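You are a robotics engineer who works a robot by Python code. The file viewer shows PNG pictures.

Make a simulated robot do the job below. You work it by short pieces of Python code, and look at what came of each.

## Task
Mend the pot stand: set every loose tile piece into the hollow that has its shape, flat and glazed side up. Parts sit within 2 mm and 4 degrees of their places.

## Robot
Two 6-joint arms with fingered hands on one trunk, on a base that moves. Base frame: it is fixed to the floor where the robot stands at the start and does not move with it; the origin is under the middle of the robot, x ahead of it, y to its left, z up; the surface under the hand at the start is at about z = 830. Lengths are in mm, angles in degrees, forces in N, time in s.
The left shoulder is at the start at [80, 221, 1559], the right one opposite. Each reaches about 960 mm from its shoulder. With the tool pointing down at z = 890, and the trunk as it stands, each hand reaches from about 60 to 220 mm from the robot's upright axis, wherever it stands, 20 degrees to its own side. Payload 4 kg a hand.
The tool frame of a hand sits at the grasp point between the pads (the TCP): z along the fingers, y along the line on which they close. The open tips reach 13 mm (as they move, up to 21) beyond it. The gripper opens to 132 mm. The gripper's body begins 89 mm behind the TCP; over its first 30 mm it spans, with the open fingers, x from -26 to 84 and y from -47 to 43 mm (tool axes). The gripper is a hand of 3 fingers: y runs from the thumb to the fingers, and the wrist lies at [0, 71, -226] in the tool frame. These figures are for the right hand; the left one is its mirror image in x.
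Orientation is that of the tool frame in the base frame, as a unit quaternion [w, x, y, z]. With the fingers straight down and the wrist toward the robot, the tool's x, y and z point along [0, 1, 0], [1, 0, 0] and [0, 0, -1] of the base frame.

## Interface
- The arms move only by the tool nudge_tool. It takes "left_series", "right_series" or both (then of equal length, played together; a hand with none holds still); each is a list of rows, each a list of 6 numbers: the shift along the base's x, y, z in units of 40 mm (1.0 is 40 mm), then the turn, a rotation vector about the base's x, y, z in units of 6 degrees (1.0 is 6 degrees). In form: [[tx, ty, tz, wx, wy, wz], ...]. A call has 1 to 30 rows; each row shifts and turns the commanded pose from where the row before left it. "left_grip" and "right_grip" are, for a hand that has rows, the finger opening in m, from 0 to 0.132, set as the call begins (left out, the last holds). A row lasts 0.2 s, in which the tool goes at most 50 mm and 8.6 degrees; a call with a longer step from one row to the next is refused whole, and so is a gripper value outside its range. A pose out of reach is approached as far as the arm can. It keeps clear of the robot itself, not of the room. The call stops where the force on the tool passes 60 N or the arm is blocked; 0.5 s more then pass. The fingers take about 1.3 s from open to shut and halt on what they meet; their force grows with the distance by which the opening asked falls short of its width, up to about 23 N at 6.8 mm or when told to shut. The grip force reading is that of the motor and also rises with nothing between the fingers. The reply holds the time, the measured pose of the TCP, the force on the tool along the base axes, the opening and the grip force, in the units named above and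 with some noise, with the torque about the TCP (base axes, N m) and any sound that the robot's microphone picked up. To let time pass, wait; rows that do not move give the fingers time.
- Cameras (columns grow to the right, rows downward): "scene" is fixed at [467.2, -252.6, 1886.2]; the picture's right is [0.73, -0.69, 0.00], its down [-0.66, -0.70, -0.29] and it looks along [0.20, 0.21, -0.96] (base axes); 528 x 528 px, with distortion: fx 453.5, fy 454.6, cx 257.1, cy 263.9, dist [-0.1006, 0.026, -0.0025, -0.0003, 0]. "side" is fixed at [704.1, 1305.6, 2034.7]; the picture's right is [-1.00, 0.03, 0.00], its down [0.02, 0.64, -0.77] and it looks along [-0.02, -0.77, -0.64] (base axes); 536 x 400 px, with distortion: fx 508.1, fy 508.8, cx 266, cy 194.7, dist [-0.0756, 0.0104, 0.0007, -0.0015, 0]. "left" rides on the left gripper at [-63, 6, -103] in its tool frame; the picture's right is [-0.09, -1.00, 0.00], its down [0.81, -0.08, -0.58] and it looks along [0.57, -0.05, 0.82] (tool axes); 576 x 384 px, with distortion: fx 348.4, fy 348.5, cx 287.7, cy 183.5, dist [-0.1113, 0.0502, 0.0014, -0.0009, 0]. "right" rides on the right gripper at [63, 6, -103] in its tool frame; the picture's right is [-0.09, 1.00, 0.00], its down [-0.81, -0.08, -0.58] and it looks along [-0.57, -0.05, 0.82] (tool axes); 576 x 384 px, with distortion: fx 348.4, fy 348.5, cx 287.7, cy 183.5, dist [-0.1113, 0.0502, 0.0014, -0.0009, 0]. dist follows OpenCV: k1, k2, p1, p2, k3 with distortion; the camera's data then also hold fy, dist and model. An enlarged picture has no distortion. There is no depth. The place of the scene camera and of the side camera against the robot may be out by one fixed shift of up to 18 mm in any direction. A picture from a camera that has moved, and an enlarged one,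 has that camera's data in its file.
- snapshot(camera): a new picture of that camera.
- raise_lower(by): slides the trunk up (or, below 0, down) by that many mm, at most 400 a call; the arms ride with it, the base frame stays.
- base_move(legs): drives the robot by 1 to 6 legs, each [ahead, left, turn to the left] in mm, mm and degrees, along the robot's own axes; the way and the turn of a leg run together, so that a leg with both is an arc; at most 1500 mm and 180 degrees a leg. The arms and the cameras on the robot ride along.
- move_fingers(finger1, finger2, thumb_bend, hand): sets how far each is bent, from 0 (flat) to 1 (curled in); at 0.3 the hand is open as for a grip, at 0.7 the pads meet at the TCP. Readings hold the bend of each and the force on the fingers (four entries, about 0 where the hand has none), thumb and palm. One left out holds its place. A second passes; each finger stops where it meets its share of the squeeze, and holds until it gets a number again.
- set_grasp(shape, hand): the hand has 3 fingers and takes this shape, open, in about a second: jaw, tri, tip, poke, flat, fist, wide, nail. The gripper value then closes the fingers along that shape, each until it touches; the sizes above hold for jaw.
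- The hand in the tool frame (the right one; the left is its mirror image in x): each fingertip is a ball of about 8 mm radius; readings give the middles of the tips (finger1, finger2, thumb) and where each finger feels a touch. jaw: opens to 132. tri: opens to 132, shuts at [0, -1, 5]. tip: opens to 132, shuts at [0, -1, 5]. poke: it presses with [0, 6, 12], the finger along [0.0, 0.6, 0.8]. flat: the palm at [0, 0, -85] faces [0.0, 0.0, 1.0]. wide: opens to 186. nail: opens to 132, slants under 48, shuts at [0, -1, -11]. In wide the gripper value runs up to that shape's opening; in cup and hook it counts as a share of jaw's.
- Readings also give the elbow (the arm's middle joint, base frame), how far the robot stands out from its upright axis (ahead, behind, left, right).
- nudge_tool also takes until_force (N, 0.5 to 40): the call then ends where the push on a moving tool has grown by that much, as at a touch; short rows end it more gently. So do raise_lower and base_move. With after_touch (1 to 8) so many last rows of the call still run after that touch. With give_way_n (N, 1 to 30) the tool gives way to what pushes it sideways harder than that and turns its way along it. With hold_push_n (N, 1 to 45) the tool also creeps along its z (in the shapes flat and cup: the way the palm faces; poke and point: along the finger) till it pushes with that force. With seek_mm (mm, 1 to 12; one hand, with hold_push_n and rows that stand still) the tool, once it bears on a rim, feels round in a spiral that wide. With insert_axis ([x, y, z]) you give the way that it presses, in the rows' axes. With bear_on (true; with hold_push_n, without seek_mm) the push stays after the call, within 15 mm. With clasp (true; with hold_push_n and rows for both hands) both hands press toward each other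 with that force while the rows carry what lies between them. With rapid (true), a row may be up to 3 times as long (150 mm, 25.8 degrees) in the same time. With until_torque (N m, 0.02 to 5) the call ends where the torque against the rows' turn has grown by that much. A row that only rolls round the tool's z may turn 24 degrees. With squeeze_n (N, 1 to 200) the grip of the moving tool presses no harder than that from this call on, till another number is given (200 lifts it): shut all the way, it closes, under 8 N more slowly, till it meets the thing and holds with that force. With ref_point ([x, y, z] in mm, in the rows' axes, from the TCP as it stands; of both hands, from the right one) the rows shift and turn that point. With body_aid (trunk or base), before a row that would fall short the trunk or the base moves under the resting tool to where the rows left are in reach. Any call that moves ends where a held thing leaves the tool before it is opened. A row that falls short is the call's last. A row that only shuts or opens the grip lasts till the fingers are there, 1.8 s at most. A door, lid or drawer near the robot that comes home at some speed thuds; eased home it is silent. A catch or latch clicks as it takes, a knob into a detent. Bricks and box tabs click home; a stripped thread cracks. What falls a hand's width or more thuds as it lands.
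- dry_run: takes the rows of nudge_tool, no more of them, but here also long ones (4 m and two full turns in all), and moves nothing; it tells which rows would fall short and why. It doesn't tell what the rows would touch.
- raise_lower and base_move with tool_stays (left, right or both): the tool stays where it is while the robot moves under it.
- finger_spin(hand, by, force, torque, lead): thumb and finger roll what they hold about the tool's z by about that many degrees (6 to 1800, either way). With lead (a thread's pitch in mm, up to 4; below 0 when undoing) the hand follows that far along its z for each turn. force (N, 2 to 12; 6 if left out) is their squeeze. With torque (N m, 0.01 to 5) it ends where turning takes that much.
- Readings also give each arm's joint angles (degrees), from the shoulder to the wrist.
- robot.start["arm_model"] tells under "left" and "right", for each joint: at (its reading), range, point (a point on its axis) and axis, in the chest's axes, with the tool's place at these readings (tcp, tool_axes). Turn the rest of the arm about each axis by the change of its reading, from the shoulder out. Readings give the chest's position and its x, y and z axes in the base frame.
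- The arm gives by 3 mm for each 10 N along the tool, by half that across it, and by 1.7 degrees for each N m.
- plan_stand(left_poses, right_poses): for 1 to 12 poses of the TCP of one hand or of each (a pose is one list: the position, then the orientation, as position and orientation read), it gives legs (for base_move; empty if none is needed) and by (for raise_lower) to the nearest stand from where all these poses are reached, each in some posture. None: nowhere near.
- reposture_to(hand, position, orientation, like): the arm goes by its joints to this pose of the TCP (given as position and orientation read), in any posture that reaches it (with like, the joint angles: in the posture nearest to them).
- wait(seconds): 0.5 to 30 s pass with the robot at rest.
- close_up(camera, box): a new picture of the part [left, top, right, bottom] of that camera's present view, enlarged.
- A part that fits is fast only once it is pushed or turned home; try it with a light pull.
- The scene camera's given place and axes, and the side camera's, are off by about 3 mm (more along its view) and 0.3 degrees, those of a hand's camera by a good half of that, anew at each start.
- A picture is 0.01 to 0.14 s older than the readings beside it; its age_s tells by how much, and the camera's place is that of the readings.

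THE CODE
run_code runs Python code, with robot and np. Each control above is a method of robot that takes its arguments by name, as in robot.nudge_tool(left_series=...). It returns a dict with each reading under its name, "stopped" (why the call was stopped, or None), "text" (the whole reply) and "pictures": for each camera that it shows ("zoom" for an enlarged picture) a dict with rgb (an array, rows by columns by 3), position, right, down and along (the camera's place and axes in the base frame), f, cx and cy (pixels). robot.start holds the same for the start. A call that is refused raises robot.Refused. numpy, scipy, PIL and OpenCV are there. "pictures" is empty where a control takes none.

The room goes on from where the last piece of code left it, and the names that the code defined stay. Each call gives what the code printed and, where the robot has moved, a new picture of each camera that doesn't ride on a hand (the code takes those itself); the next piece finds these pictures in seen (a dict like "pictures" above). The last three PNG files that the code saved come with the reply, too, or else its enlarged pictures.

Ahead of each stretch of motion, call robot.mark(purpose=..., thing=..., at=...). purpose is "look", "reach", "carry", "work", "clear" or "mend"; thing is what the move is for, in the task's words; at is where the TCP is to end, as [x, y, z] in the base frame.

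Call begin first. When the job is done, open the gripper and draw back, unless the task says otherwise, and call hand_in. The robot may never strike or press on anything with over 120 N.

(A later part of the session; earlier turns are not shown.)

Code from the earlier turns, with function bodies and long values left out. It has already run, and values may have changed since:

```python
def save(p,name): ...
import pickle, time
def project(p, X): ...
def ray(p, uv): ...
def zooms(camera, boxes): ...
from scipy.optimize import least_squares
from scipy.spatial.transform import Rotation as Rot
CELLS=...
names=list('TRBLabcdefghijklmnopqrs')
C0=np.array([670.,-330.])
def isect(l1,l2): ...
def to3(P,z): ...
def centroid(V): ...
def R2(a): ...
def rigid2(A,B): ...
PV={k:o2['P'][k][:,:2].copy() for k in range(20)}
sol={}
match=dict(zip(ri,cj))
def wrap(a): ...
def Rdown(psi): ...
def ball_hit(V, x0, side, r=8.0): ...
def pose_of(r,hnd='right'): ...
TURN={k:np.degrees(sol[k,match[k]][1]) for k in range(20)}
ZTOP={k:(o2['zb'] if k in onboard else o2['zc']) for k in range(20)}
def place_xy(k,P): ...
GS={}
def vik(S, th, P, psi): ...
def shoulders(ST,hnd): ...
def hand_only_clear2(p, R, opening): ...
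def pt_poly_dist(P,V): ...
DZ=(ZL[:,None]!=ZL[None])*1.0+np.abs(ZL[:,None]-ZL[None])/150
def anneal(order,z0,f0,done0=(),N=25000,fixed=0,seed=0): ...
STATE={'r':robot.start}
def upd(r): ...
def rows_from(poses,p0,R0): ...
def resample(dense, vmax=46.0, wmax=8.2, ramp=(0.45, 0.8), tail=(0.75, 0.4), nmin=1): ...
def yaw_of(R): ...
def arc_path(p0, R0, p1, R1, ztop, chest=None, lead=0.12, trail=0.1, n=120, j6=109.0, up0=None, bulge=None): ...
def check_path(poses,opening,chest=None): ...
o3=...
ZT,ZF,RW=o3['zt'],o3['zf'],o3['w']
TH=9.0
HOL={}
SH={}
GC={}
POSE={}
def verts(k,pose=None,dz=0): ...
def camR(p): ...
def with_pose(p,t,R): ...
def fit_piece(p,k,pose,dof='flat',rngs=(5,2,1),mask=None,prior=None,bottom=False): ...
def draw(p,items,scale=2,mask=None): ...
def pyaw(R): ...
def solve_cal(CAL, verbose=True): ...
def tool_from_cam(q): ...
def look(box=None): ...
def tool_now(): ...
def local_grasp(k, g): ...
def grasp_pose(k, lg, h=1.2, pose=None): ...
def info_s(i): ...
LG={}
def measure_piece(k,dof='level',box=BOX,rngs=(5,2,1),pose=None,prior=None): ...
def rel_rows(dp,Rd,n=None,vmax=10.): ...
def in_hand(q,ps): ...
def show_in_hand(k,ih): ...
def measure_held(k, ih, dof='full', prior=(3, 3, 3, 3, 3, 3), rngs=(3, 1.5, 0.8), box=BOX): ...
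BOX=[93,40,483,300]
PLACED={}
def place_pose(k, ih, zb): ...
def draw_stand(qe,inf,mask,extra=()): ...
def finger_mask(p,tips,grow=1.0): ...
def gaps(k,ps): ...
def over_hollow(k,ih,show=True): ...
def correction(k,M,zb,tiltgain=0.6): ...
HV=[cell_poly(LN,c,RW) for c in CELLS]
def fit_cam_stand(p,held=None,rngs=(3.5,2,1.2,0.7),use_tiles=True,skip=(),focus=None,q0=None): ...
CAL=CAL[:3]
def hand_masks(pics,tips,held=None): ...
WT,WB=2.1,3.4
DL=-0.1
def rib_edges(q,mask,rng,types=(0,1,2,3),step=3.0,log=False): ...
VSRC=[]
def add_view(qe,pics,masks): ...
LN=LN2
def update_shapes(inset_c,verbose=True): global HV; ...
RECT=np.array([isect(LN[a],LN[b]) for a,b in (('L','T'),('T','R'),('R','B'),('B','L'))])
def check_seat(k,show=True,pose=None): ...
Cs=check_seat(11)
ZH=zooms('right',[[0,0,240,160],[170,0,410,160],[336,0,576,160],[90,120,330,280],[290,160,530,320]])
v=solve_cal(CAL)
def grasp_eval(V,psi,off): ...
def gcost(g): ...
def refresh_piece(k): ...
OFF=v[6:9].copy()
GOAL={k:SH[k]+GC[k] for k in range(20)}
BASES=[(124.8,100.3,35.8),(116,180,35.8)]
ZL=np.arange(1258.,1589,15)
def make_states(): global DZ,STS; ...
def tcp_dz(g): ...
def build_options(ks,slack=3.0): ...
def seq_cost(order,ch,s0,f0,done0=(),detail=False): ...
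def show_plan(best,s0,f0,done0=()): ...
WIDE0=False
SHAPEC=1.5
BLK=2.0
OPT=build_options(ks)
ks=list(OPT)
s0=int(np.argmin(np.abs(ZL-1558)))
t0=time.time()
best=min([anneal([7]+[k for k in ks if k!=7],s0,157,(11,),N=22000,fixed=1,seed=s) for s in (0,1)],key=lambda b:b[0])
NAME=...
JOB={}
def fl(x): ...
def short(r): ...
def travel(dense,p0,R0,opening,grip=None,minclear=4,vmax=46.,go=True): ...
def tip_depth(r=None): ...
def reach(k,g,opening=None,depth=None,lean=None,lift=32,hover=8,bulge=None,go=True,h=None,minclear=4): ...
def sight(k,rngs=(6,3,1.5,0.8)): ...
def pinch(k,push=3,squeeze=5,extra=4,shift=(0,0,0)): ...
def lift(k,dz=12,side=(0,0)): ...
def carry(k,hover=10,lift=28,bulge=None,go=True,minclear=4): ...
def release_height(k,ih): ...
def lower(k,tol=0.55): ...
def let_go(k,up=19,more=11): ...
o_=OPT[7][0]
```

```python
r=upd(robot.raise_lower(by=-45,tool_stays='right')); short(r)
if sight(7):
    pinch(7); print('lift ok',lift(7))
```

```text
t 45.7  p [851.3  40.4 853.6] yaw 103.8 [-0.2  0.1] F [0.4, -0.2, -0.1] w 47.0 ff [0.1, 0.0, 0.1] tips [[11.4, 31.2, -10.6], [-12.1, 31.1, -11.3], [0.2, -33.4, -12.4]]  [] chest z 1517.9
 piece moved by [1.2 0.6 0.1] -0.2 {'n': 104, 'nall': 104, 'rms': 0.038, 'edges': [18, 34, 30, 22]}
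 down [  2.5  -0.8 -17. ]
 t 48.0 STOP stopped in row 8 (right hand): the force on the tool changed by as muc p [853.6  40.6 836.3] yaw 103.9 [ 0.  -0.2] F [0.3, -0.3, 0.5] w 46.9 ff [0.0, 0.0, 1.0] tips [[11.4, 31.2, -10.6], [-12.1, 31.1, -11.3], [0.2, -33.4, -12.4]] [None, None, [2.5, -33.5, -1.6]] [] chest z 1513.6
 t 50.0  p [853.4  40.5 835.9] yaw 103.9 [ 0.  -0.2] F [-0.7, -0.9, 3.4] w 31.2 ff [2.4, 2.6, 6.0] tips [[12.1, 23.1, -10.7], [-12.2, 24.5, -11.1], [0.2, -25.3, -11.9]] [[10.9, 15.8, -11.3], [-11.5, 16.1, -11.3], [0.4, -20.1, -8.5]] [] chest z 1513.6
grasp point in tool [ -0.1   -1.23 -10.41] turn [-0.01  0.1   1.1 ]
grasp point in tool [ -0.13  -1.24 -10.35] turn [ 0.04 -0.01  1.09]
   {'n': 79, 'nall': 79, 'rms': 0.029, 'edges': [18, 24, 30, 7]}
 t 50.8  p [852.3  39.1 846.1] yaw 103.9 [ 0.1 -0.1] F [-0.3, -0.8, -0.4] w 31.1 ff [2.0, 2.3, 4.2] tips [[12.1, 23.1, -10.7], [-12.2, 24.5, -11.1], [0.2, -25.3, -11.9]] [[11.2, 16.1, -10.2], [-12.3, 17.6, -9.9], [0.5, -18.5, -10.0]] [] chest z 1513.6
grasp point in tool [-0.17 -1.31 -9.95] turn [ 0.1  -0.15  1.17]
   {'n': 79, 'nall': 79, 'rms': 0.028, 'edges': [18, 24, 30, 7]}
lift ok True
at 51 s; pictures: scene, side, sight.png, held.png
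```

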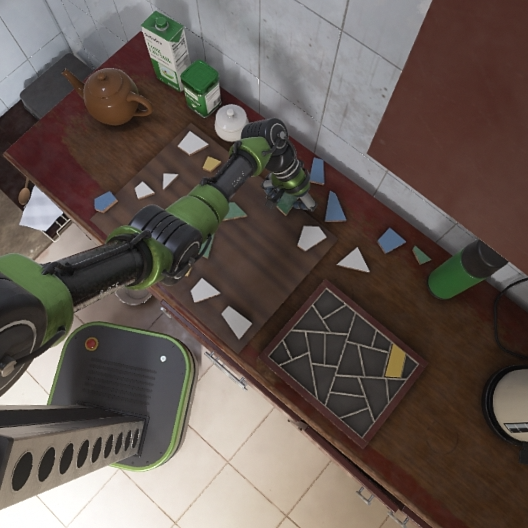

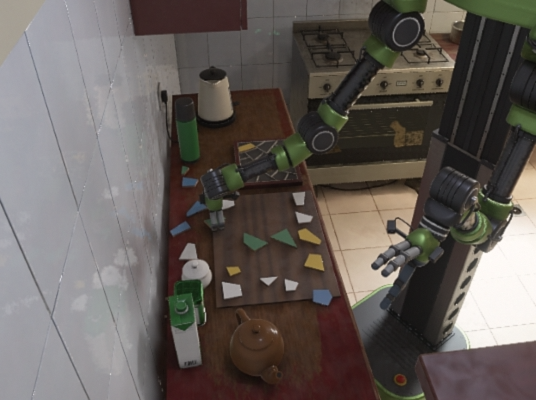

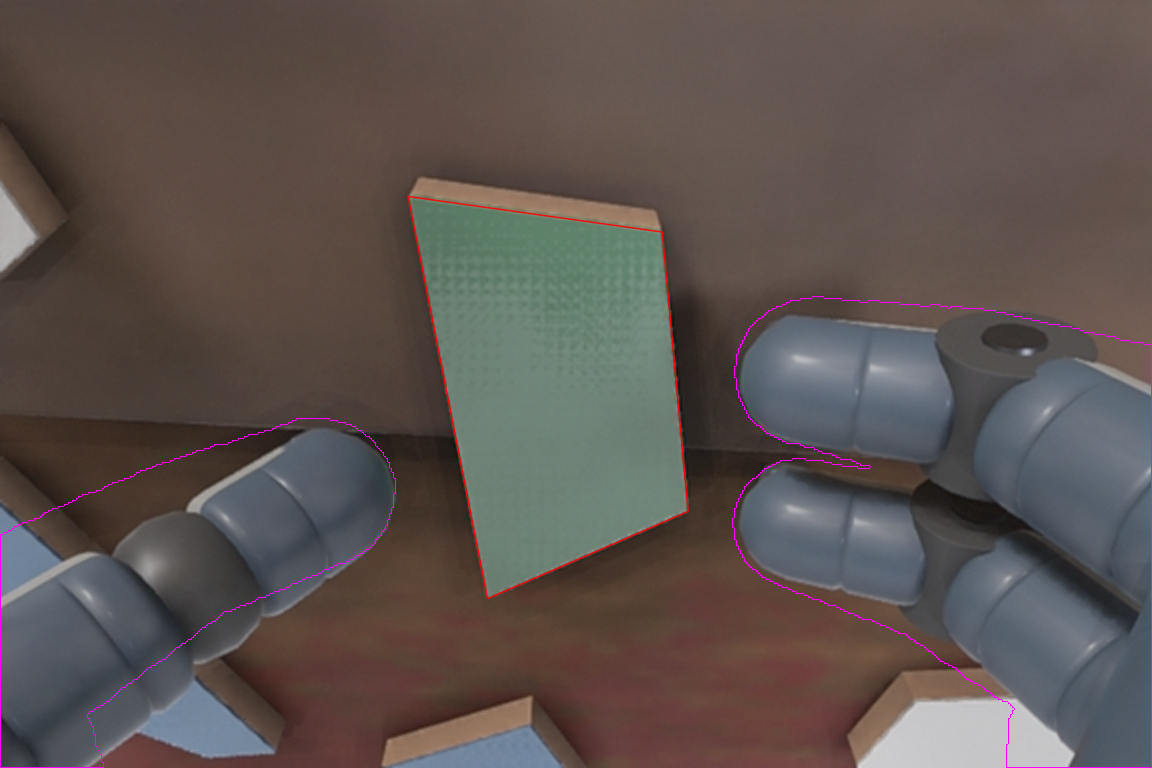

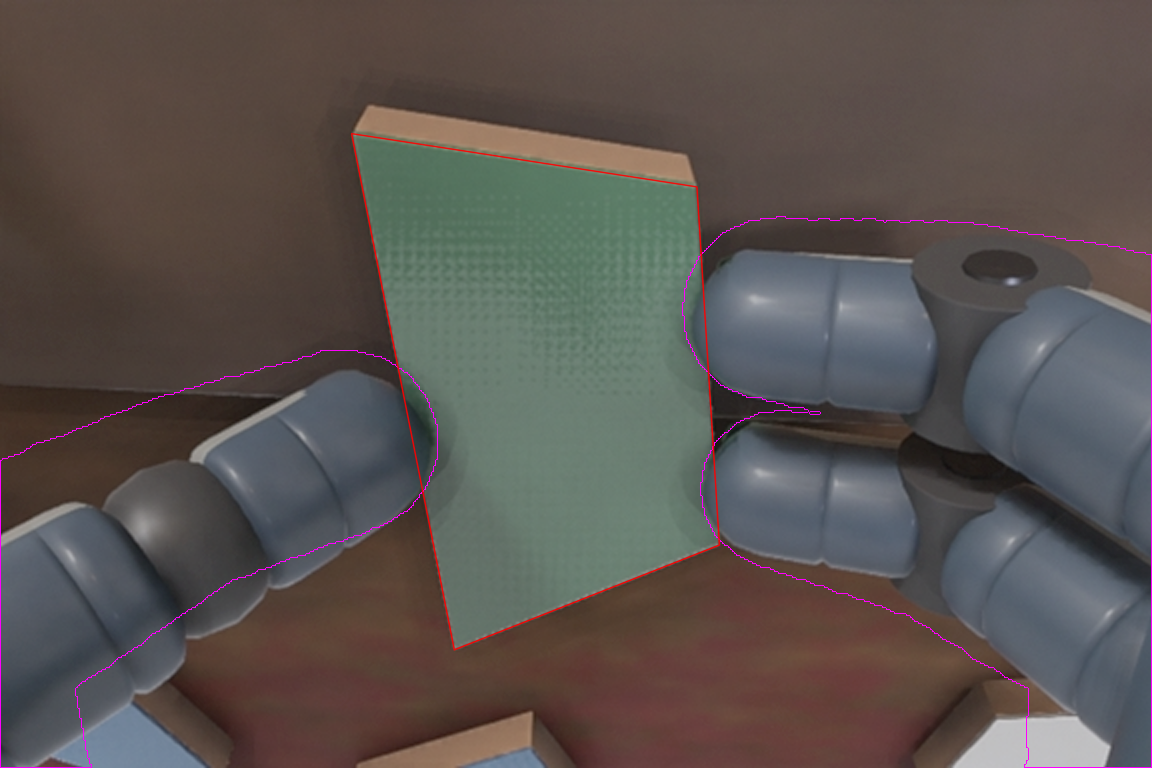

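```python
carry(7); gm=lower(7); print('least gap',gm)
```

```text
path {'n': 13, 'unreach': 0, 'margins': array([ 34.,  76.,  49., 124.,  19.,  89.]), 'clear': np.float64(107.9), 'tilt': np.float64(0.2)}
 t 54.1  p [ 639.5 -365.3  861.2] yaw 39.8 [ 0.1 -0.3] F [0.7, 0.0, -0.1] w 31.2 ff [2.0, 2.0, 3.7] tips [[12.1, 23.1, -10.7], [-12.2, 24.5, -11.1], [0.2, -25.3, -11.9]] [[10.9, 16.1, -9.7], [-12.3, 16.5, -10.4], [-0.1, -17.7, -9.8]] [] chest z 1512.4
grasp point in tool [-0.17 -1.64 -9.97] turn [-0.88  0.24  1.02]
   {'n': 80, 'nall': 80, 'rms': 0.066, 'edges': [18, 24, 30, 8]} {'ribs': 321, 'tiles': 30, 'good': 312, 'med': 0.101, 'v': array([-1.35,  0.88,  1.33,  0.28, -0.07,  0.09]), 'sd': array([0.03, 0.04, 0.07])}
   piece over hollow [ 0.31  0.6  10.6 ] [ 1.13 -0.79  0.01] gaps [1.6  2.47 1.14 0.8 ]
 release at 0.1 [-1.2, -1.2, 0.1]
 t 54.9  p [ 639.2 -365.2  852.8] yaw 39.8 [-0.6  0.5] F [0.2, 0.6, 0.4] w 31.2 ff [2.0, 2.0, 3.7] tips [[12.1, 23.1, -10.7], [-12.2, 24.5, -11.1], [0.2, -25.3, -11.9]] [[11.3, 16.7, -9.9], [-12.8, 16.7, -10.0], [0.2, -18.2, -9.7]] [] chest z 1512.4
grasp point in tool [  0.51  -1.85 -11.5 ] turn [0.44 1.41 1.42]
   {'n': 76, 'nall': 80, 'rms': 0.077, 'edges': [18, 20, 30, 8]} {'ribs': 307, 'tiles': 27, 'good': 291, 'med': 0.095, 'v': array([-1.45,  0.16,  0.54,  0.35, -0.14,  0.17]), 'sd': array([0.03, 0.04, 0.06])}
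   piece over hollow [-0.58  0.35  4.96] [ 0.47  1.79 -0.38] gaps [2.56 0.99 0.76 1.83]
 t 56.3  p [ 638.9 -365.5  848.3] yaw 40.3 [-0.7  0.4] F [1.9, 0.2, 1.6] w 31.2 ff [2.6, 3.0, 3.7] tips [[12.1, 23.1, -10.7], [-12.1, 23.5, -11.1], [0.2, -25.3, -11.9]] [[11.8, 16.4, -7.9], [-11.3, 18.0, -7.8], [-0.6, -18.3, -10.0]] [] chest z 1512.4
grasp point in tool [-0.45 -1.5  -9.53] turn [-0.96 -0.24  1.23]
   {'n': 80, 'nall': 80, 'rms': 0.047, 'edges': [18, 25, 30, 7]} {'ribs': 327, 'tiles': 27, 'good': 287, 'med': 0.088, 'v': array([-0.33,  1.82,  1.3 ,  0.34, -0.09,  0.08]), 'sd': array([0.03, 0.05, 0.07])}
   piece over hollow [ 1.11  0.18 -1.61] [ 0.11 -0.29  0.27] gaps [0.56 2.51 1.92 0.56]
least gap 0.5590813858447287
at 56 s; pictures: scene, side, over.png
```

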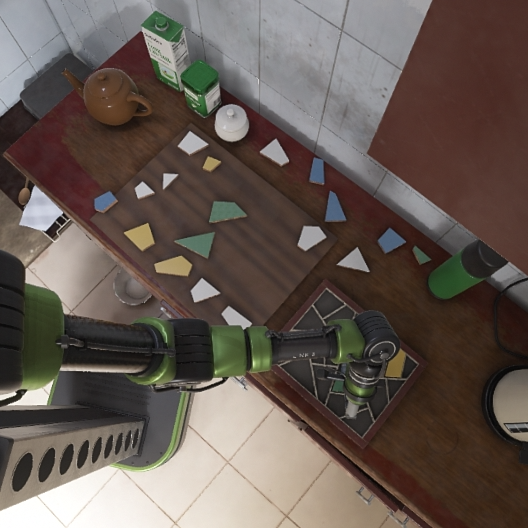

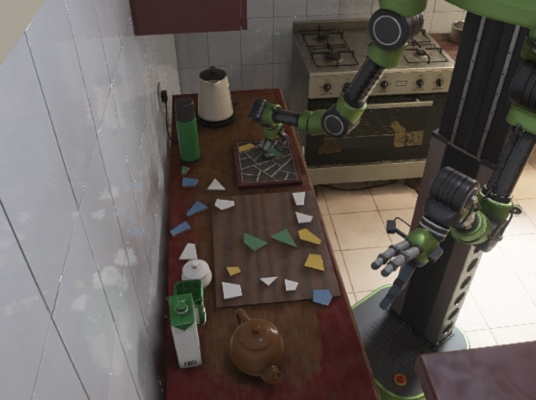

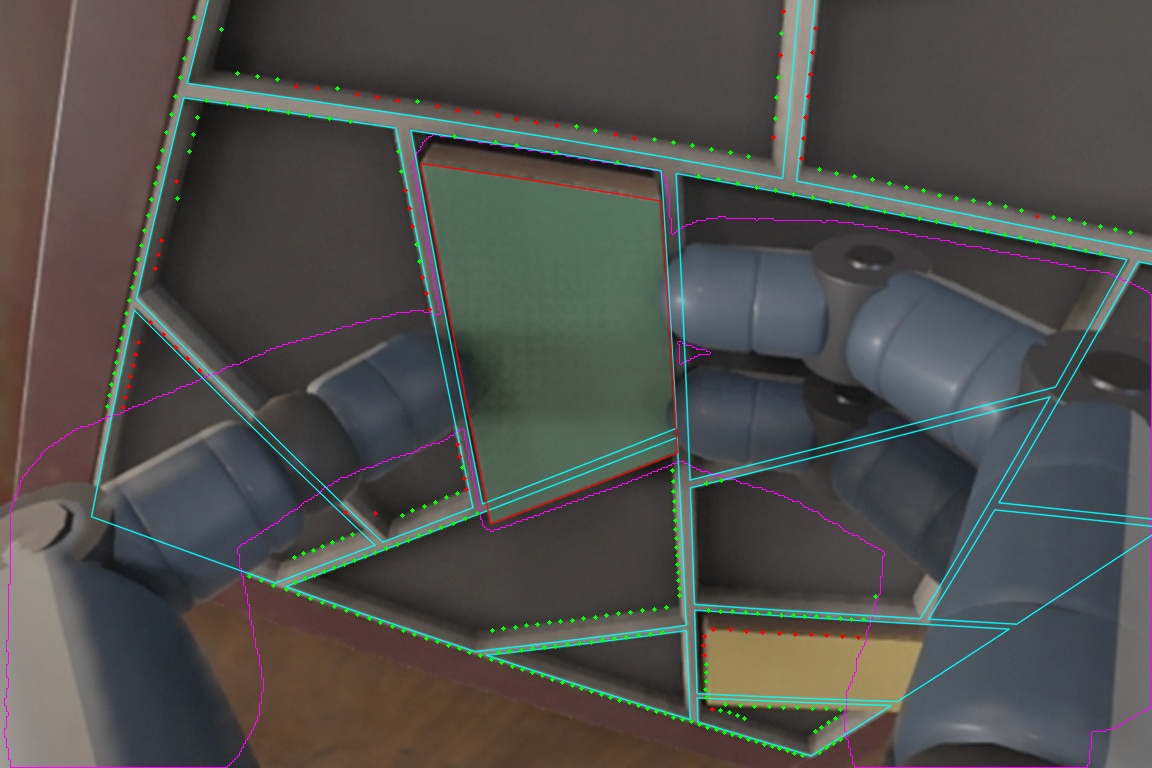

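```python
let_go(7)
ZH=zooms('right',[[0,0,240,160],[170,0,410,160],[336,0,576,160],[0,110,240,270],[130,200,400,380]])
VSRC.pop(); add_view(JOB['Cs']['qe'],ZH,hand_masks(ZH,STATE['r']['right_fingertips']))
save(draw_stand(JOB['Cs']['qe'],JOB['Cs']['inf'],JOB['Cs']['mask']),'over.png')
```

```text
t 58.7  p [ 641.3 -365.3  865.9] yaw 40.3 [-0.7  0.6] F [-0.5, 0.2, 0.3] w 45.5 ff [0.0, 0.0, 0.0] tips [[12.2, 30.8, -10.9], [-12.4, 31.8, -10.9], [0.3, -31.0, -11.7]]  [] chest z 1512.4
  stand {'ribs': 379, 'tiles': 35, 'good': 336, 'med': 0.105, 'v': array([-1.19,  1.15,  0.7 ,  0.38,  0.04, -0.04]), 'sd': array([0.05, 0.04, 0.08])}
  free fit [ 0.38  0.19 -0.18] [-0.23  0.65  0.25] corner heights [-0.5 -0.1  0.1 -0.3] {'n': 85, 'nall': 88, 'rms': 0.027, 'edges': [14, 34, 15, 22]}
  flat fit [0.33 0.22] 0.3 gaps [1.3  1.87 1.53 1.14] {'n': 85, 'nall': 88, 'rms': 0.069, 'edges': [14, 34, 15, 22]}
at 59 s; pictures: scene, side, seat.png, over.png
```

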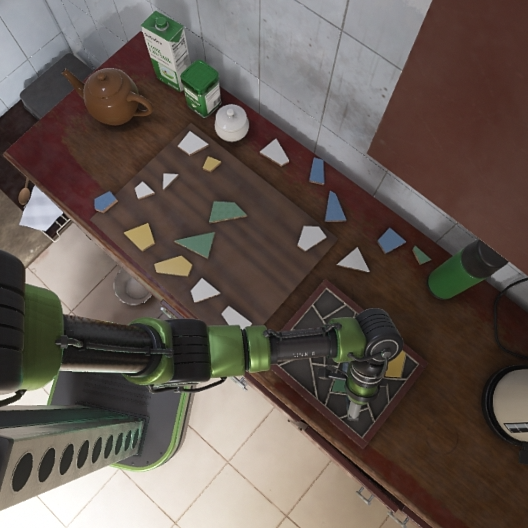

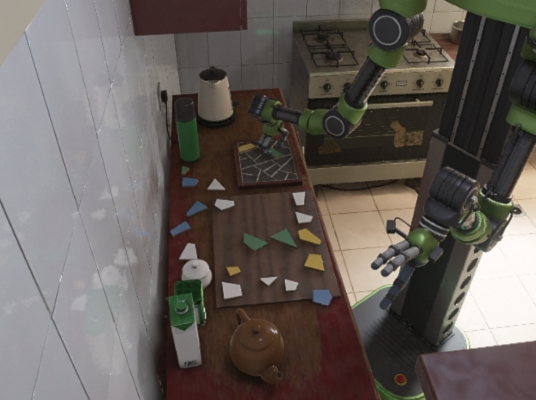

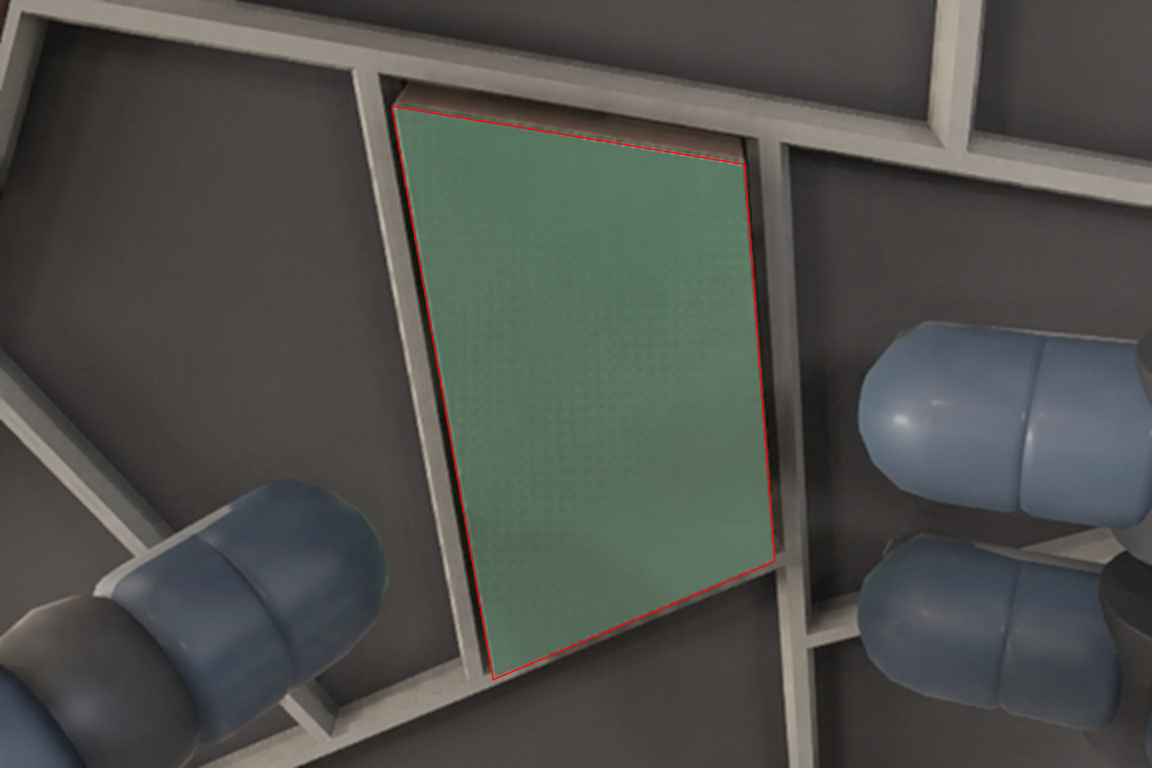

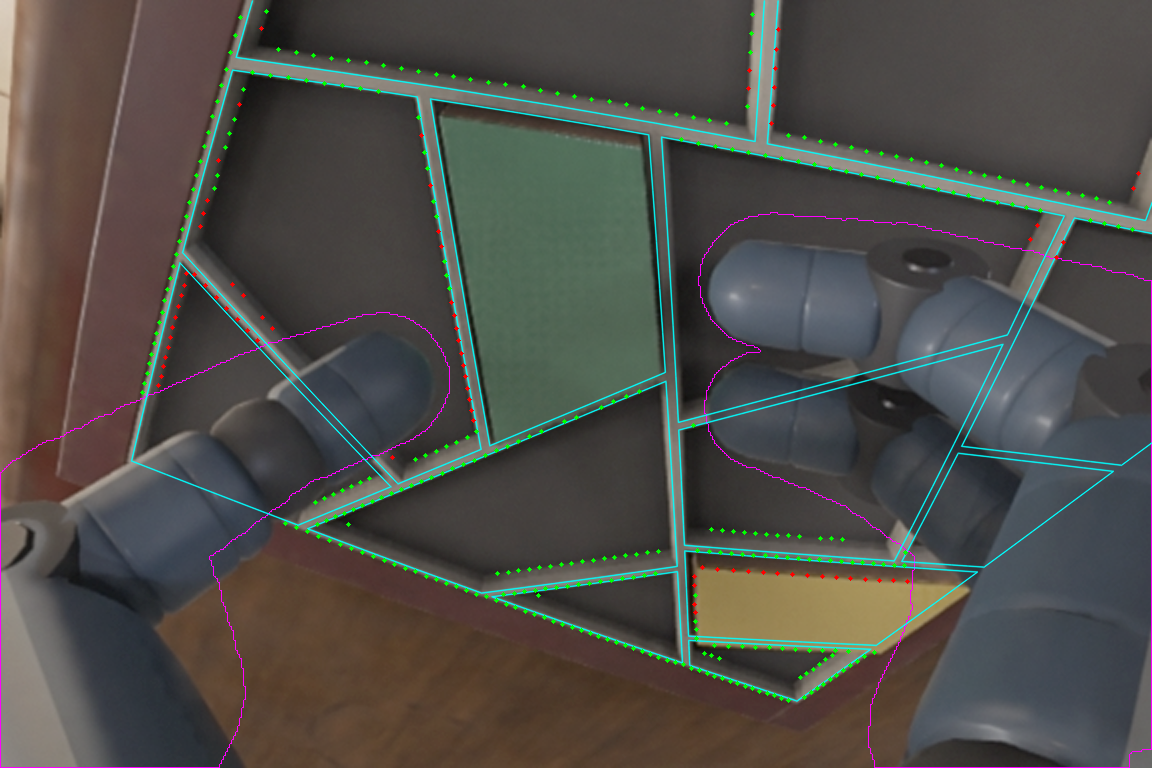

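```python
P13flat=PV[13].copy(); INS=2.72
def piece_lines(k):
    H=HV[match[k]]; sh=np.argmin(np.linalg.norm(H-HOL[k][0],axis=1)); return list(np.roll(CELLS[match[k]],-sh))
PL={k:piece_lines(k) for k in range(20)}
def shape_res(Lm,ins):
    out=[]
    for k in range(20):
        if k==13: continue
        P=o3['P'][k][:,:2]; l=Lm[[names.index(n_) for n_ in PL[k]]]; N=np.c_[np.cos(l[:,0]),np.sin(l[:,0])]; sg=np.sign(N@(GC[k]-C0)-l[:,1])
        th,t,_=rigid2(P,SH[k]+GC[k]); Q=P@R2(th).T+t; Q2=np.vstack([Q,np.roll(Q,-1,0)]); N2=np.vstack([N,N])*np.r_[sg,sg][:,None]
        r_=((Q2-C0)*N2).sum(1)-np.r_[l[:,1]*sg,l[:,1]*sg]-ins; D=Q2-GC[k]; A=np.c_[N2,N2[:,1]*D[:,0]-N2[:,0]*D[:,1]]
        out.append(r_-A@np.linalg.lstsq(A,r_,rcond=None)[0])
    return np.concatenate(out)
def stand_ba(rng=0.8,wshape=0.06,verbose=True):
    global PLACED,LN,WT,WB,ZF,DL,RECT,INS
    keep=PLACED
    for Vw in VSRC:
        PLACED=Vw['placed']; ob=[]
        for p,m in zip(Vw['pics'],Vw['masks']):
            q=with_pose(p,Vw['t'],Vw['R']); ob+=[(names.index(o[5]),o[6],o[4],*(ray(q,o[1])[0]@Vw['R']),o[7]) for o in rib_edges(q,m,rng,step=3.0 if Vw['t'][2]<1000 else 7.0)]
        Vw['ob']=np.array(ob)
    PLACED=keep; L0=np.array([LN[k] for k in names]); nv=len(VSRC)
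    def cam(Vw,c):
        Rn=Rot.from_rotvec(np.radians(c[3:])).as_matrix()@Vw['R']; D=(Vw['t'][2]-ZT)/-Vw['R'][2,2]; return Vw['t']+Vw['R'][:,2]*D+c[:3]-Rn[:,2]*D,Rn
    def parts(x):
        Lm=L0+x[:46].reshape(23,2)*[0.01,1]; wt,wb,dz,dl=x[46:50]; rs=[]
        for i,Vw in enumerate(VSRC):
            t,Rn=cam(Vw,x[51+6*i:57+6*i]); ob=Vw['ob']; d=ob[:,3:6]@Rn.T; ty=ob[:,2]; X=t+d*((np.where(ty==1,ZT-dz,ZT)-t[2])/d[:,2])[:,None]; l=Lm[ob[:,0].astype(int)]
            rs.append(((X[:,0]-C0[0])*np.cos(l[:,0])+(X[:,1]-C0[1])*np.sin(l[:,0])-l[:,1])*ob[:,1]-np.where(ty==3,dl,np.where(ty==1,wb,wt)/2))
        return Lm,rs
    def f(x):
        Lm,rs=parts(x); out=[r_/(0.04+0.55*Vw['ob'][:,6])/np.where(Vw['ob'][:,2]>=1,1.5,1) for r_,Vw in zip(rs,VSRC)]
        i=names.index; pri=[x[51:57]*np.array([20,20,20,200,200,200])]+[x[51+6*j:57+6*j]/np.array([1,1,1,.3,.3,.3]) for j in range(1,nv)]
        sr=shape_res(Lm,x[50])/wshape
        return np.concatenate(out+pri+[sr*0.5]*4+[x[:46]/0.7,[np.sin(Lm[i('T'),0]-Lm[i('B'),0])*3e4,np.cos(Lm[i('T'),0]-Lm[i('R'),0])*3e4,np.cos(Lm[i('T'),0]-Lm[i('L'),0])*3e4]])
    s_=least_squares(f,np.r_[np.zeros(46),WT,WB,ZT-ZF,DL,INS,np.zeros(6*nv)],loss='soft_l1',max_nfev=12); x=s_.x; Lm,rs=parts(x)
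    print('top, foot, depth, frame, inset',np.round(x[46:51],2),'largest line shift',np.round(np.abs(x[1:46:2]).max(),2),names[np.abs(x[1:46:2]).argmax()],'shape max',np.abs(shape_res(Lm,x[50])).max().round(2))
    for i,(r_,Vw) in enumerate(zip(rs,VSRC)):
        if verbose: print('  ',[(ty,int((Vw['ob'][:,2]==ty).sum()),round(float(np.median(r_[Vw['ob'][:,2]==ty])),2),round(float(np.median(np.abs(r_[Vw['ob'][:,2]==ty]))),2)) for ty in range(4) if (Vw['ob'][:,2]==ty).any()])
        Vw['t'],Vw['R']=cam(Vw,x[51+6*i:57+6*i])
    LN={k:Lm[j] for j,k in enumerate(names)}; WT,WB,DL,INS=x[46],x[47],x[49],x[50]; ZF=ZT-x[48]
    RECT=np.array([isect(LN[a],LN[b]) for a,b in (('L','T'),('T','R'),('R','B'),('B','L'))])
# put rib m where the two pieces beside it say it is, then refine
L0=np.array([LN[k] for k in names]); im_=names.index('m')
def fm(v): L=L0.copy(); L[im_]+=v*[0.01,1]; return shape_res(L,INS)
vm=least_squares(fm,[0.,0.]).x; print(vm); LN['m']=LN['m']+vm*[0.01,1]
t0=time.time()
for rng in (0.9,0.7,0.6): stand_ba(rng,verbose=rng==0.6)
oldGC=dict(GC); oldSH=dict(SH); update_shapes(INS); print(time.time()-t0)
def repose():
    for k in range(20):
        if k in PLACED:
            t,R=PLACED[k]; PLACED[k]=(np.r_[t[:2]+GC[k]-oldGC[k],ZF+TH],R)
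        else:
            X=to3(oldSH[k],0)@POSE[k][1].T+POSE[k][0] if k in MOVED else o3['P'][k]; A_=to3(SH[k],0); Rr_,_=Rot.align_vectors(X-X.mean(0),A_-A_.mean(0)); POSE[k]=(X.mean(0)-Rr_.apply(A_.mean(0)),Rr_.as_matrix())
MOVED=set(); repose()
def likeness(prof,col):
    R_,G_,B_=prof[...,0],prof[...,1],prof[...,2]
    return {'w':B_*1.0,'y':(G_+R_)*0.6-B_*1.1,'b':B_*1.3-R_*1.2,'g':G_*2.2-R_*1.9}[col]
def measure_held_again(k,ih):
    # the piece rarely moves in the pinch: keep the old pose unless the picture clearly says otherwise
    tq,m,ih1,i1=measure_held(k,ih,box=BOX,prior=(0.12,0.12,0.08,0.15,0.15,0.3),rngs=(1.2,0.8))
    if i1['n']>0.8*i1.get('nall',1e9) and i1['n']>25 and i1['rms']<0.13: return tq,m,ih1,i1
    print('   (free fit of the held piece)',info_s(i1)); return measure_held(k,ih,box=BOX,rngs=(4,2,1,0.8))
def over_hollow(k,ih,show=True):
    tq,m,ih,info=measure_held_again(k,ih); pic=look(); qe,inf,mask=fit_cam_stand(pic,(k,ih),focus=GC[k])
    pt,Rt=tool_from_cam(qe); ps=(Rt@ih[0]+pt,Rt@ih[1])
    if show:
        c=ih[1]@np.r_[LG[k]['c'],0]+ih[0]
        print('   in hand',np.round(c,1),info['n'],info.get('nall'),info['rms'],'| stand',inf['good'],inf['ribs'],inf['tiles'],inf['med'],inf['v'][:3],'| over hollow',np.round(ps[0]-np.r_[GC[k],ZT+TH],2),np.round(np.degrees(Rot.from_matrix(ps[1]).as_rotvec()),1),'gaps',np.round(gaps(k,ps),1))
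    return dict(ih=ih,ps=ps,pt=pt,Rt=Rt,qe=qe,inf=inf,mask=mask,pic=pic,info=info,tq=tq,m=m)
Cs=check_seat(7); save(draw_stand(Cs['qe'],Cs['inf'],Cs['mask']),'over.png')
```

```text
[ 0.73192903 -1.2496556 ]
top, foot, depth, frame, inset [ 2.15  3.54  5.13 -0.02  2.72] largest line shift 0.23 h shape max 0.35
top, foot, depth, frame, inset [ 2.17  3.58  5.11 -0.01  2.73] largest line shift 0.17 f shape max 0.35
top, foot, depth, frame, inset [ 2.16  3.62  5.11 -0.01  2.73] largest line shift 0.1 f shape max 0.37
   [(0, 311, 0.05, 0.07), (1, 796, 0.06, 0.08), (2, 33, -0.07, 0.11), (3, 259, -0.0, 0.04)]
   [(0, 249, 0.0, 0.08), (1, 230, 0.04, 0.13), (2, 235, 0.02, 0.06), (3, 106, -0.07, 0.08)]
   [(0, 44, -0.02, 0.02), (1, 63, 0.08, 0.09), (2, 82, -0.06, 0.06), (3, 42, 0.01, 0.02)]
   [(0, 87, -0.03, 0.07), (1, 100, 0.06, 0.14), (2, 137, -0.05, 0.09), (3, 55, 0.01, 0.04)]
   [(0, 209, -0.0, 0.09), (1, 207, -0.02, 0.11), (2, 201, 0.02, 0.06), (3, 100, 0.05, 0.08)]
inset from the centre line [2.64 2.72 2.65 2.71 2.72 2.78 2.77 2.89 2.67 2.72 2.71 2.76 2.88 2.71
 2.8  2.77 2.73 2.72 2.73] [0.1  0.06 0.09 0.07 0.13 0.12 0.31 0.09 0.02 0.05 0.09 0.11 0.2  0.1
 0.24 0.04 0.06 0.02 0.06]
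19.40818953514099
  stand {'ribs': 371, 'tiles': 36, 'good': 364, 'med': 0.097, 'v': array([-1.16,  1.2 ,  0.64,  0.33,  0.01, -0.04]), 'sd': array([0.03, 0.03, 0.06])}
  free fit [ 0.51  0.14 -0.56] [-0.    0.22  0.27] corner heights [-0.7 -0.6 -0.4 -0.5] {'n': 90, 'nall': 90, 'rms': 0.022, 'edges': [18, 34, 16, 22]}
  flat fit [0.42 0.31] 0.3 gaps [1.25 1.99 1.5  1.01] {'n': 90, 'nall': 90, 'rms': 0.119, 'edges': [18, 34, 16, 22]}
at 59 s; pictures: seat.png, over.png
```

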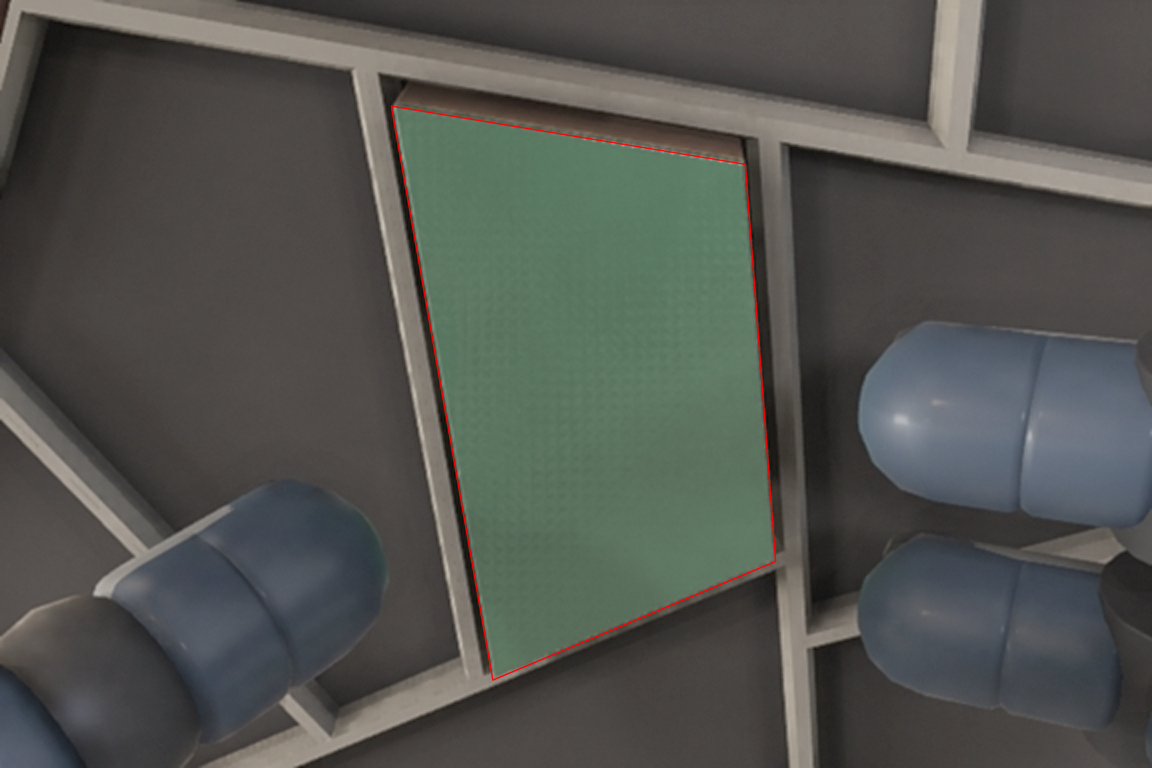

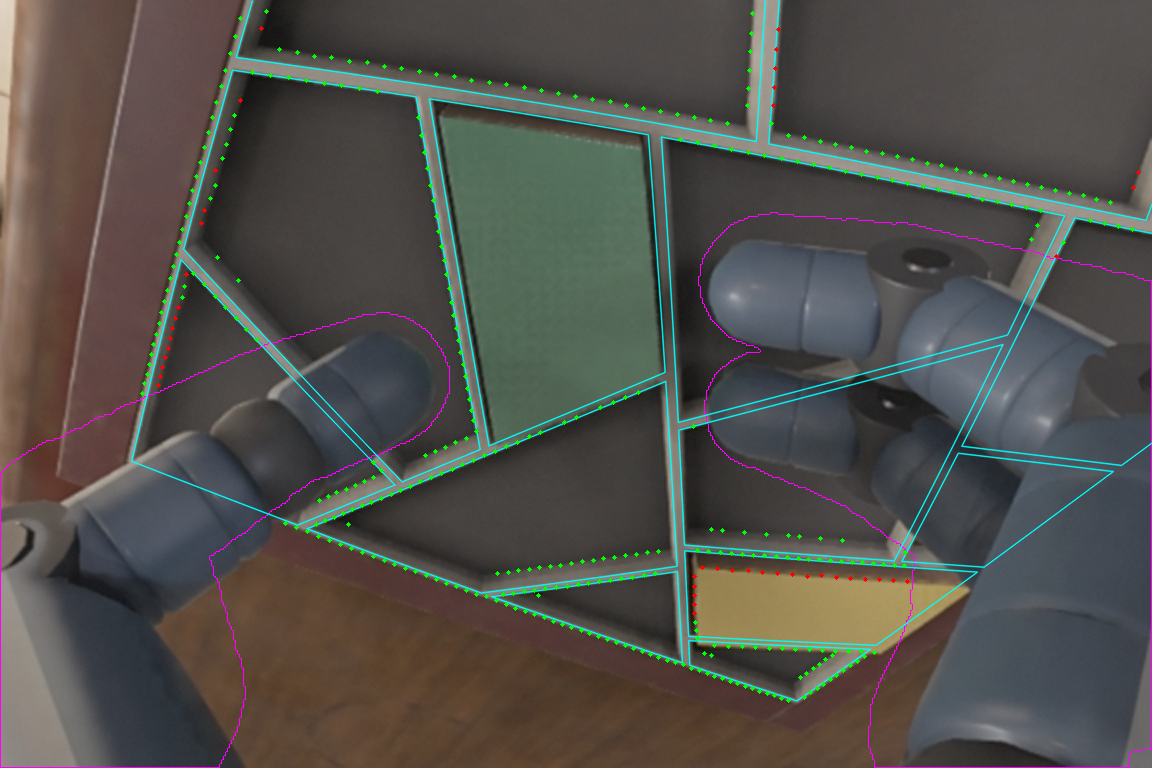

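```python
SEAT=ZT+3.45
def check_seat(k,show=True,pose=None):
    pic=look(); ps0=pose or (np.r_[GC[k],SEAT],np.eye(3)); PLACED[k]=ps0
    qe,inf,mask=fit_cam_stand(pic,None,skip=(k,),focus=GC[k])
    uv=project(qe,verts(k,ps0)); c=(uv.min(0)+uv.max(0))/2; w=min(max(np.ptp(uv[:,0])+70,(np.ptp(uv[:,1])+50)*1.5),576); u0=np.clip(c[0]-w/2,0,576-w); v0=np.clip(c[1]-w/3,0,384-w/1.5)
    z=look([int(u0),int(v0),int(u0+w),int(v0+w/1.5)]); qz=with_pose(z,qe['position'],camR(qe)); m=finger_mask(z,STATE['r']['right_fingertips'],1.5)
    psf,i1=fit_piece(qz,k,ps0,'full',mask=m,rngs=(3,2,1,0.7),prior=(3,3,3,5,5,5)); ps,i2=fit_piece(qz,k,(np.r_[psf[0][:2],SEAT],np.eye(3)),'flat',mask=m,rngs=(1.5,1,0.7))
    PLACED[k]=ps; hs=verts(k,psf)[:,2]-SEAT; ok=np.abs(hs).max()<1.3 and i2['n']>0.85*i2['nall'] and np.linalg.norm(ps[0][:2]-GC[k])<1.8
    if show:
        print('  stand',inf['good'],inf['ribs'],inf['tiles'],inf['med'],'| free fit corner heights',np.round(hs,1),info_s(i1))
        print('  flat fit',np.round(ps[0][:2]-GC[k],2),round(pyaw(ps[1]),2),'gaps',np.round(gaps(k,ps),2),i2['n'],i2['nall'],i2['rms'],'SEATED' if ok else 'CHECK')
    save(draw(qz,[(verts(k,ps),(255,0,0))],2),'seat.png')
    return dict(pic=pic,qe=qe,ps=ps,psf=psf,inf=inf,mask=mask,ok=ok)
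def release_height(k,ih):
    pt,Rt=place_pose(k,ih,ZT); T=np.array(STATE['r']['right_fingertips'])@Rt.T+pt; z=ZT-1.0; what=[]
    for i,t in enumerate(T):
        zi=ZT-1.0; low=np.clip((t[2]-ZT)-(9.3 if i<2 else 10.5),0,1.0)       # how far the nail stands above the piece's underside
        if min(pt_poly_dist(t,HOL[j]) for j in range(20))>-2.5: zi=ZT+0.4-low
        dmin=min([pt_poly_dist(t,verts(j,PLACED[j])[:,:2]) for j in PLACED if j!=k]+[99])
        if dmin<4: zi=SEAT+0.5-low
        elif dmin<8: zi=max(zi,SEAT-9+np.sqrt(81-dmin**2)-0.5)
        what.append(round(float(zi-ZT),1)); z=max(z,zi)
    return z,what
PLACED[11]=(np.r_[GC[11]+[0.86,0.42],SEAT],np.eye(3)); Cs=check_seat(7)
def options(k,slack=4):
    refresh_piece(k); O=build_options([k],slack)[k]; OPT[k]=O
    for j,o_ in enumerate(O):
        g=o_['g']; n=len(ZL); rg=lambda m:'%d-%d'%(ZL[m][0],ZL[m][-1]) if m.any() else '-'
        print('#%d'%j,'S' if g['straddle'] else 'F','psi',g['psi'],'off',g['off'],'t%.0f f%.0f w%.0f dy%.1f mg%.0f c%.1f cl%.0f'%(g['ft'],g['ff'],g['width'],g['dy'],g['margin'],o_['c'],g['cl']['right']),'phi %.0f->%.0f'%(o_['f1'],o_['f2']),'A',rg(o_['A'][:n]),rg(o_['B'][:n]),'B',rg(o_['A'][n:2*n]),rg(o_['B'][n:2*n]),sorted(o_['blk']))
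        if j>=7: break
    return O
O=options(18,2)
```

```text
stand 354 373 36 0.095 | free fit corner heights [-0.2 -0.2 -0.  -0.1] {'n': 90, 'nall': 90, 'rms': 0.023, 'edges': [18, 34, 16, 22]}
  flat fit [0.49 0.18] 0.29 gaps [1.14 1.97 1.65 1.06] 90 90 0.043 SEATED
#0 S psi 96 off -2.0 t0 f6 w21 dy-0.4 mg8 c1.4 cl93 phi 48->137 A 1483-1528 1258-1558 B 1468-1588 1258-1483 [10, 11]
#1 S psi 94 off -2.0 t2 f4 w21 dy0.2 mg9 c1.5 cl93 phi 46->134 A 1483-1528 1258-1558 B 1483-1573 1258-1483 [10, 11]
#2 S psi 90 off -1.0 t6 f2 w21 dy-0.8 mg9 c2.2 cl94 phi 42->130 A 1483-1528 1258-1558 B 1498-1573 1258-1483 [10, 11]
#3 S psi 100 off -3.0 t4 f10 w22 dy0.5 mg7 c3.3 cl93 phi 52->141 A 1468-1528 1258-1558 B 1453-1588 1258-1483 [10, 11]
at 59 s; pictures: seat.png
```

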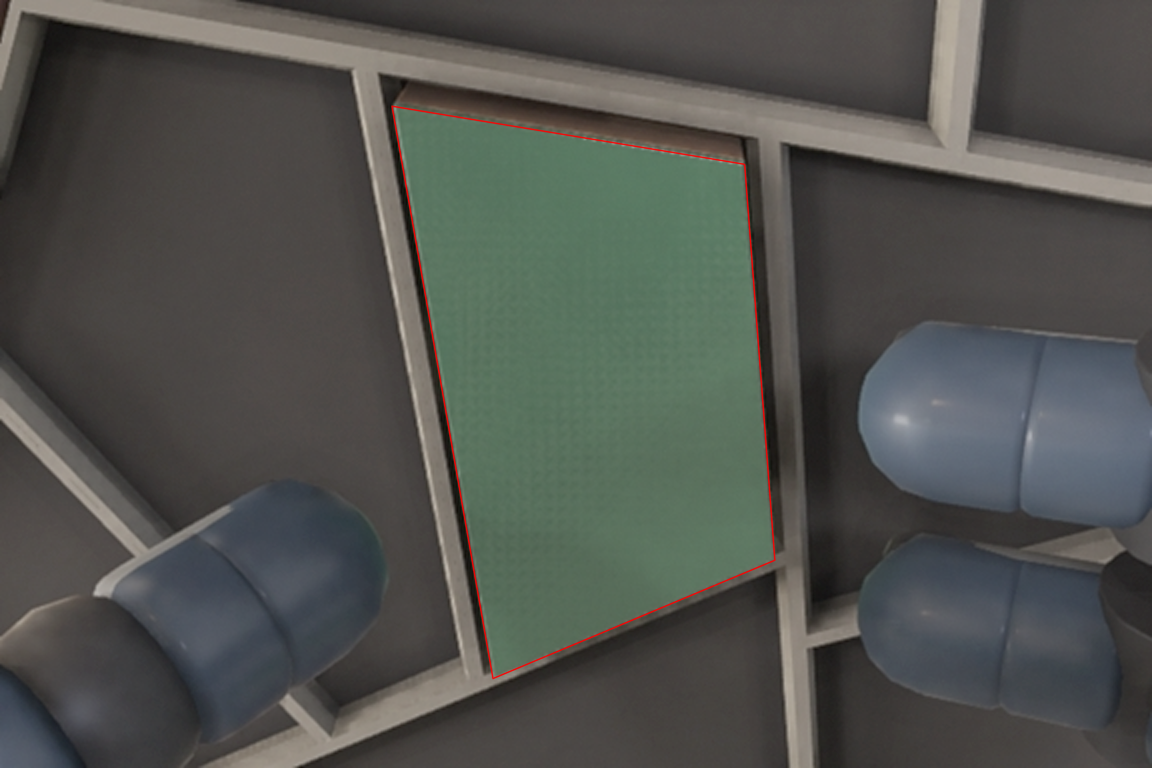

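```python
def fetch(k,g,**kw):
    reach(k,g,**kw)
    if not sight(k): print('LOOK'); return False
    if np.linalg.norm((JOB['ps'][0]-POSE[k][0])[:2])>5.5: print('SHIFTED'); return False
    pinch(k); ok=lift(k); print('lift ok',ok); return ok
fetch(18,O[0]['g'],opening=35)
```

```text
path {'n': 17, 'unreach': 0, 'margins': array([ 36.,  64.,  47., 124.,   6.,  95.]), 'clear': np.float64(93.0), 'tilt': np.float64(4.6)}
 t 63.5  p [678.1 290.  854.7] yaw 95.7 [ 0.1 -0.2] F [-0.6, -0.3, -0.6] w 35.3 ff [0.0, 0.0, 0.0] tips [[12.6, 24.7, -10.9], [-11.5, 25.4, -11.4], [0.0, -26.1, -12.5]]  [] chest z 1513.6
 piece moved by [ 1.   1.9 -1.3] -0.1 {'n': 79, 'nall': 79, 'rms': 0.042, 'edges': [17, 27, 35]}
 down [  4.1   2.7 -17.7]
 t 65.6 STOP stopped in row 8 (right hand): the force on the tool changed by as muc p [684.  291.9 837.1] yaw 95.7 [ 0.1 -0.2] F [-0.1, 0.3, 0.7] w 35.0 ff [0.0, 0.1, 1.3] tips [[12.6, 24.7, -10.9], [-11.5, 25.4, -11.4], [0.0, -26.1, -12.5]] [None, None, [2.1, -26.3, -0.8]] [] chest z 1513.6
 t 67.5  p [683.2 292.7 835.5] yaw 95.7 [ 0.1 -0.2] F [0.8, -2.1, 2.2] w 19.0 ff [3.3, 1.8, 5.6] tips [[12.1, 17.8, -11.4], [-11.8, 16.5, -11.7], [0.3, -17.8, -13.0]] [[5.9, 13.3, -5.8], [-6.5, 12.6, -8.8], [0.1, -11.8, -8.8]] [] chest z 1513.6
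grasp point in tool [ -0.66  -1.38 -10.32] turn [ 0.18  0.16 -0.08]
grasp point in tool [ -0.62  -1.34 -10.4 ] turn [ 0.71  0.3  -0.04]
   {'n': 54, 'nall': 54, 'rms': 0.028, 'edges': [11, 16, 27]}
 t 68.4  p [681.9 293.3 845.5] yaw 96.2 [0.2 0. ] F [0.0, 0.2, -0.6] w 18.5 ff [3.3, 2.0, 4.2] tips [[12.4, 18.4, -9.8], [-11.8, 16.5, -11.7], [0.5, -17.6, -11.9]] [[7.0, 12.6, -6.4], [-6.3, 11.5, -7.4], [0.1, -11.6, -11.4]] [] chest z 1513.6
grasp point in tool [ -0.55  -1.38 -10.  ] turn [ 0.94 -1.35 -0.35]
   {'n': 57, 'nall': 57, 'rms': 0.025, 'edges': [11, 16, 30]}
lift ok True
at 68 s; pictures: scene, side, sight.png, held.png
```

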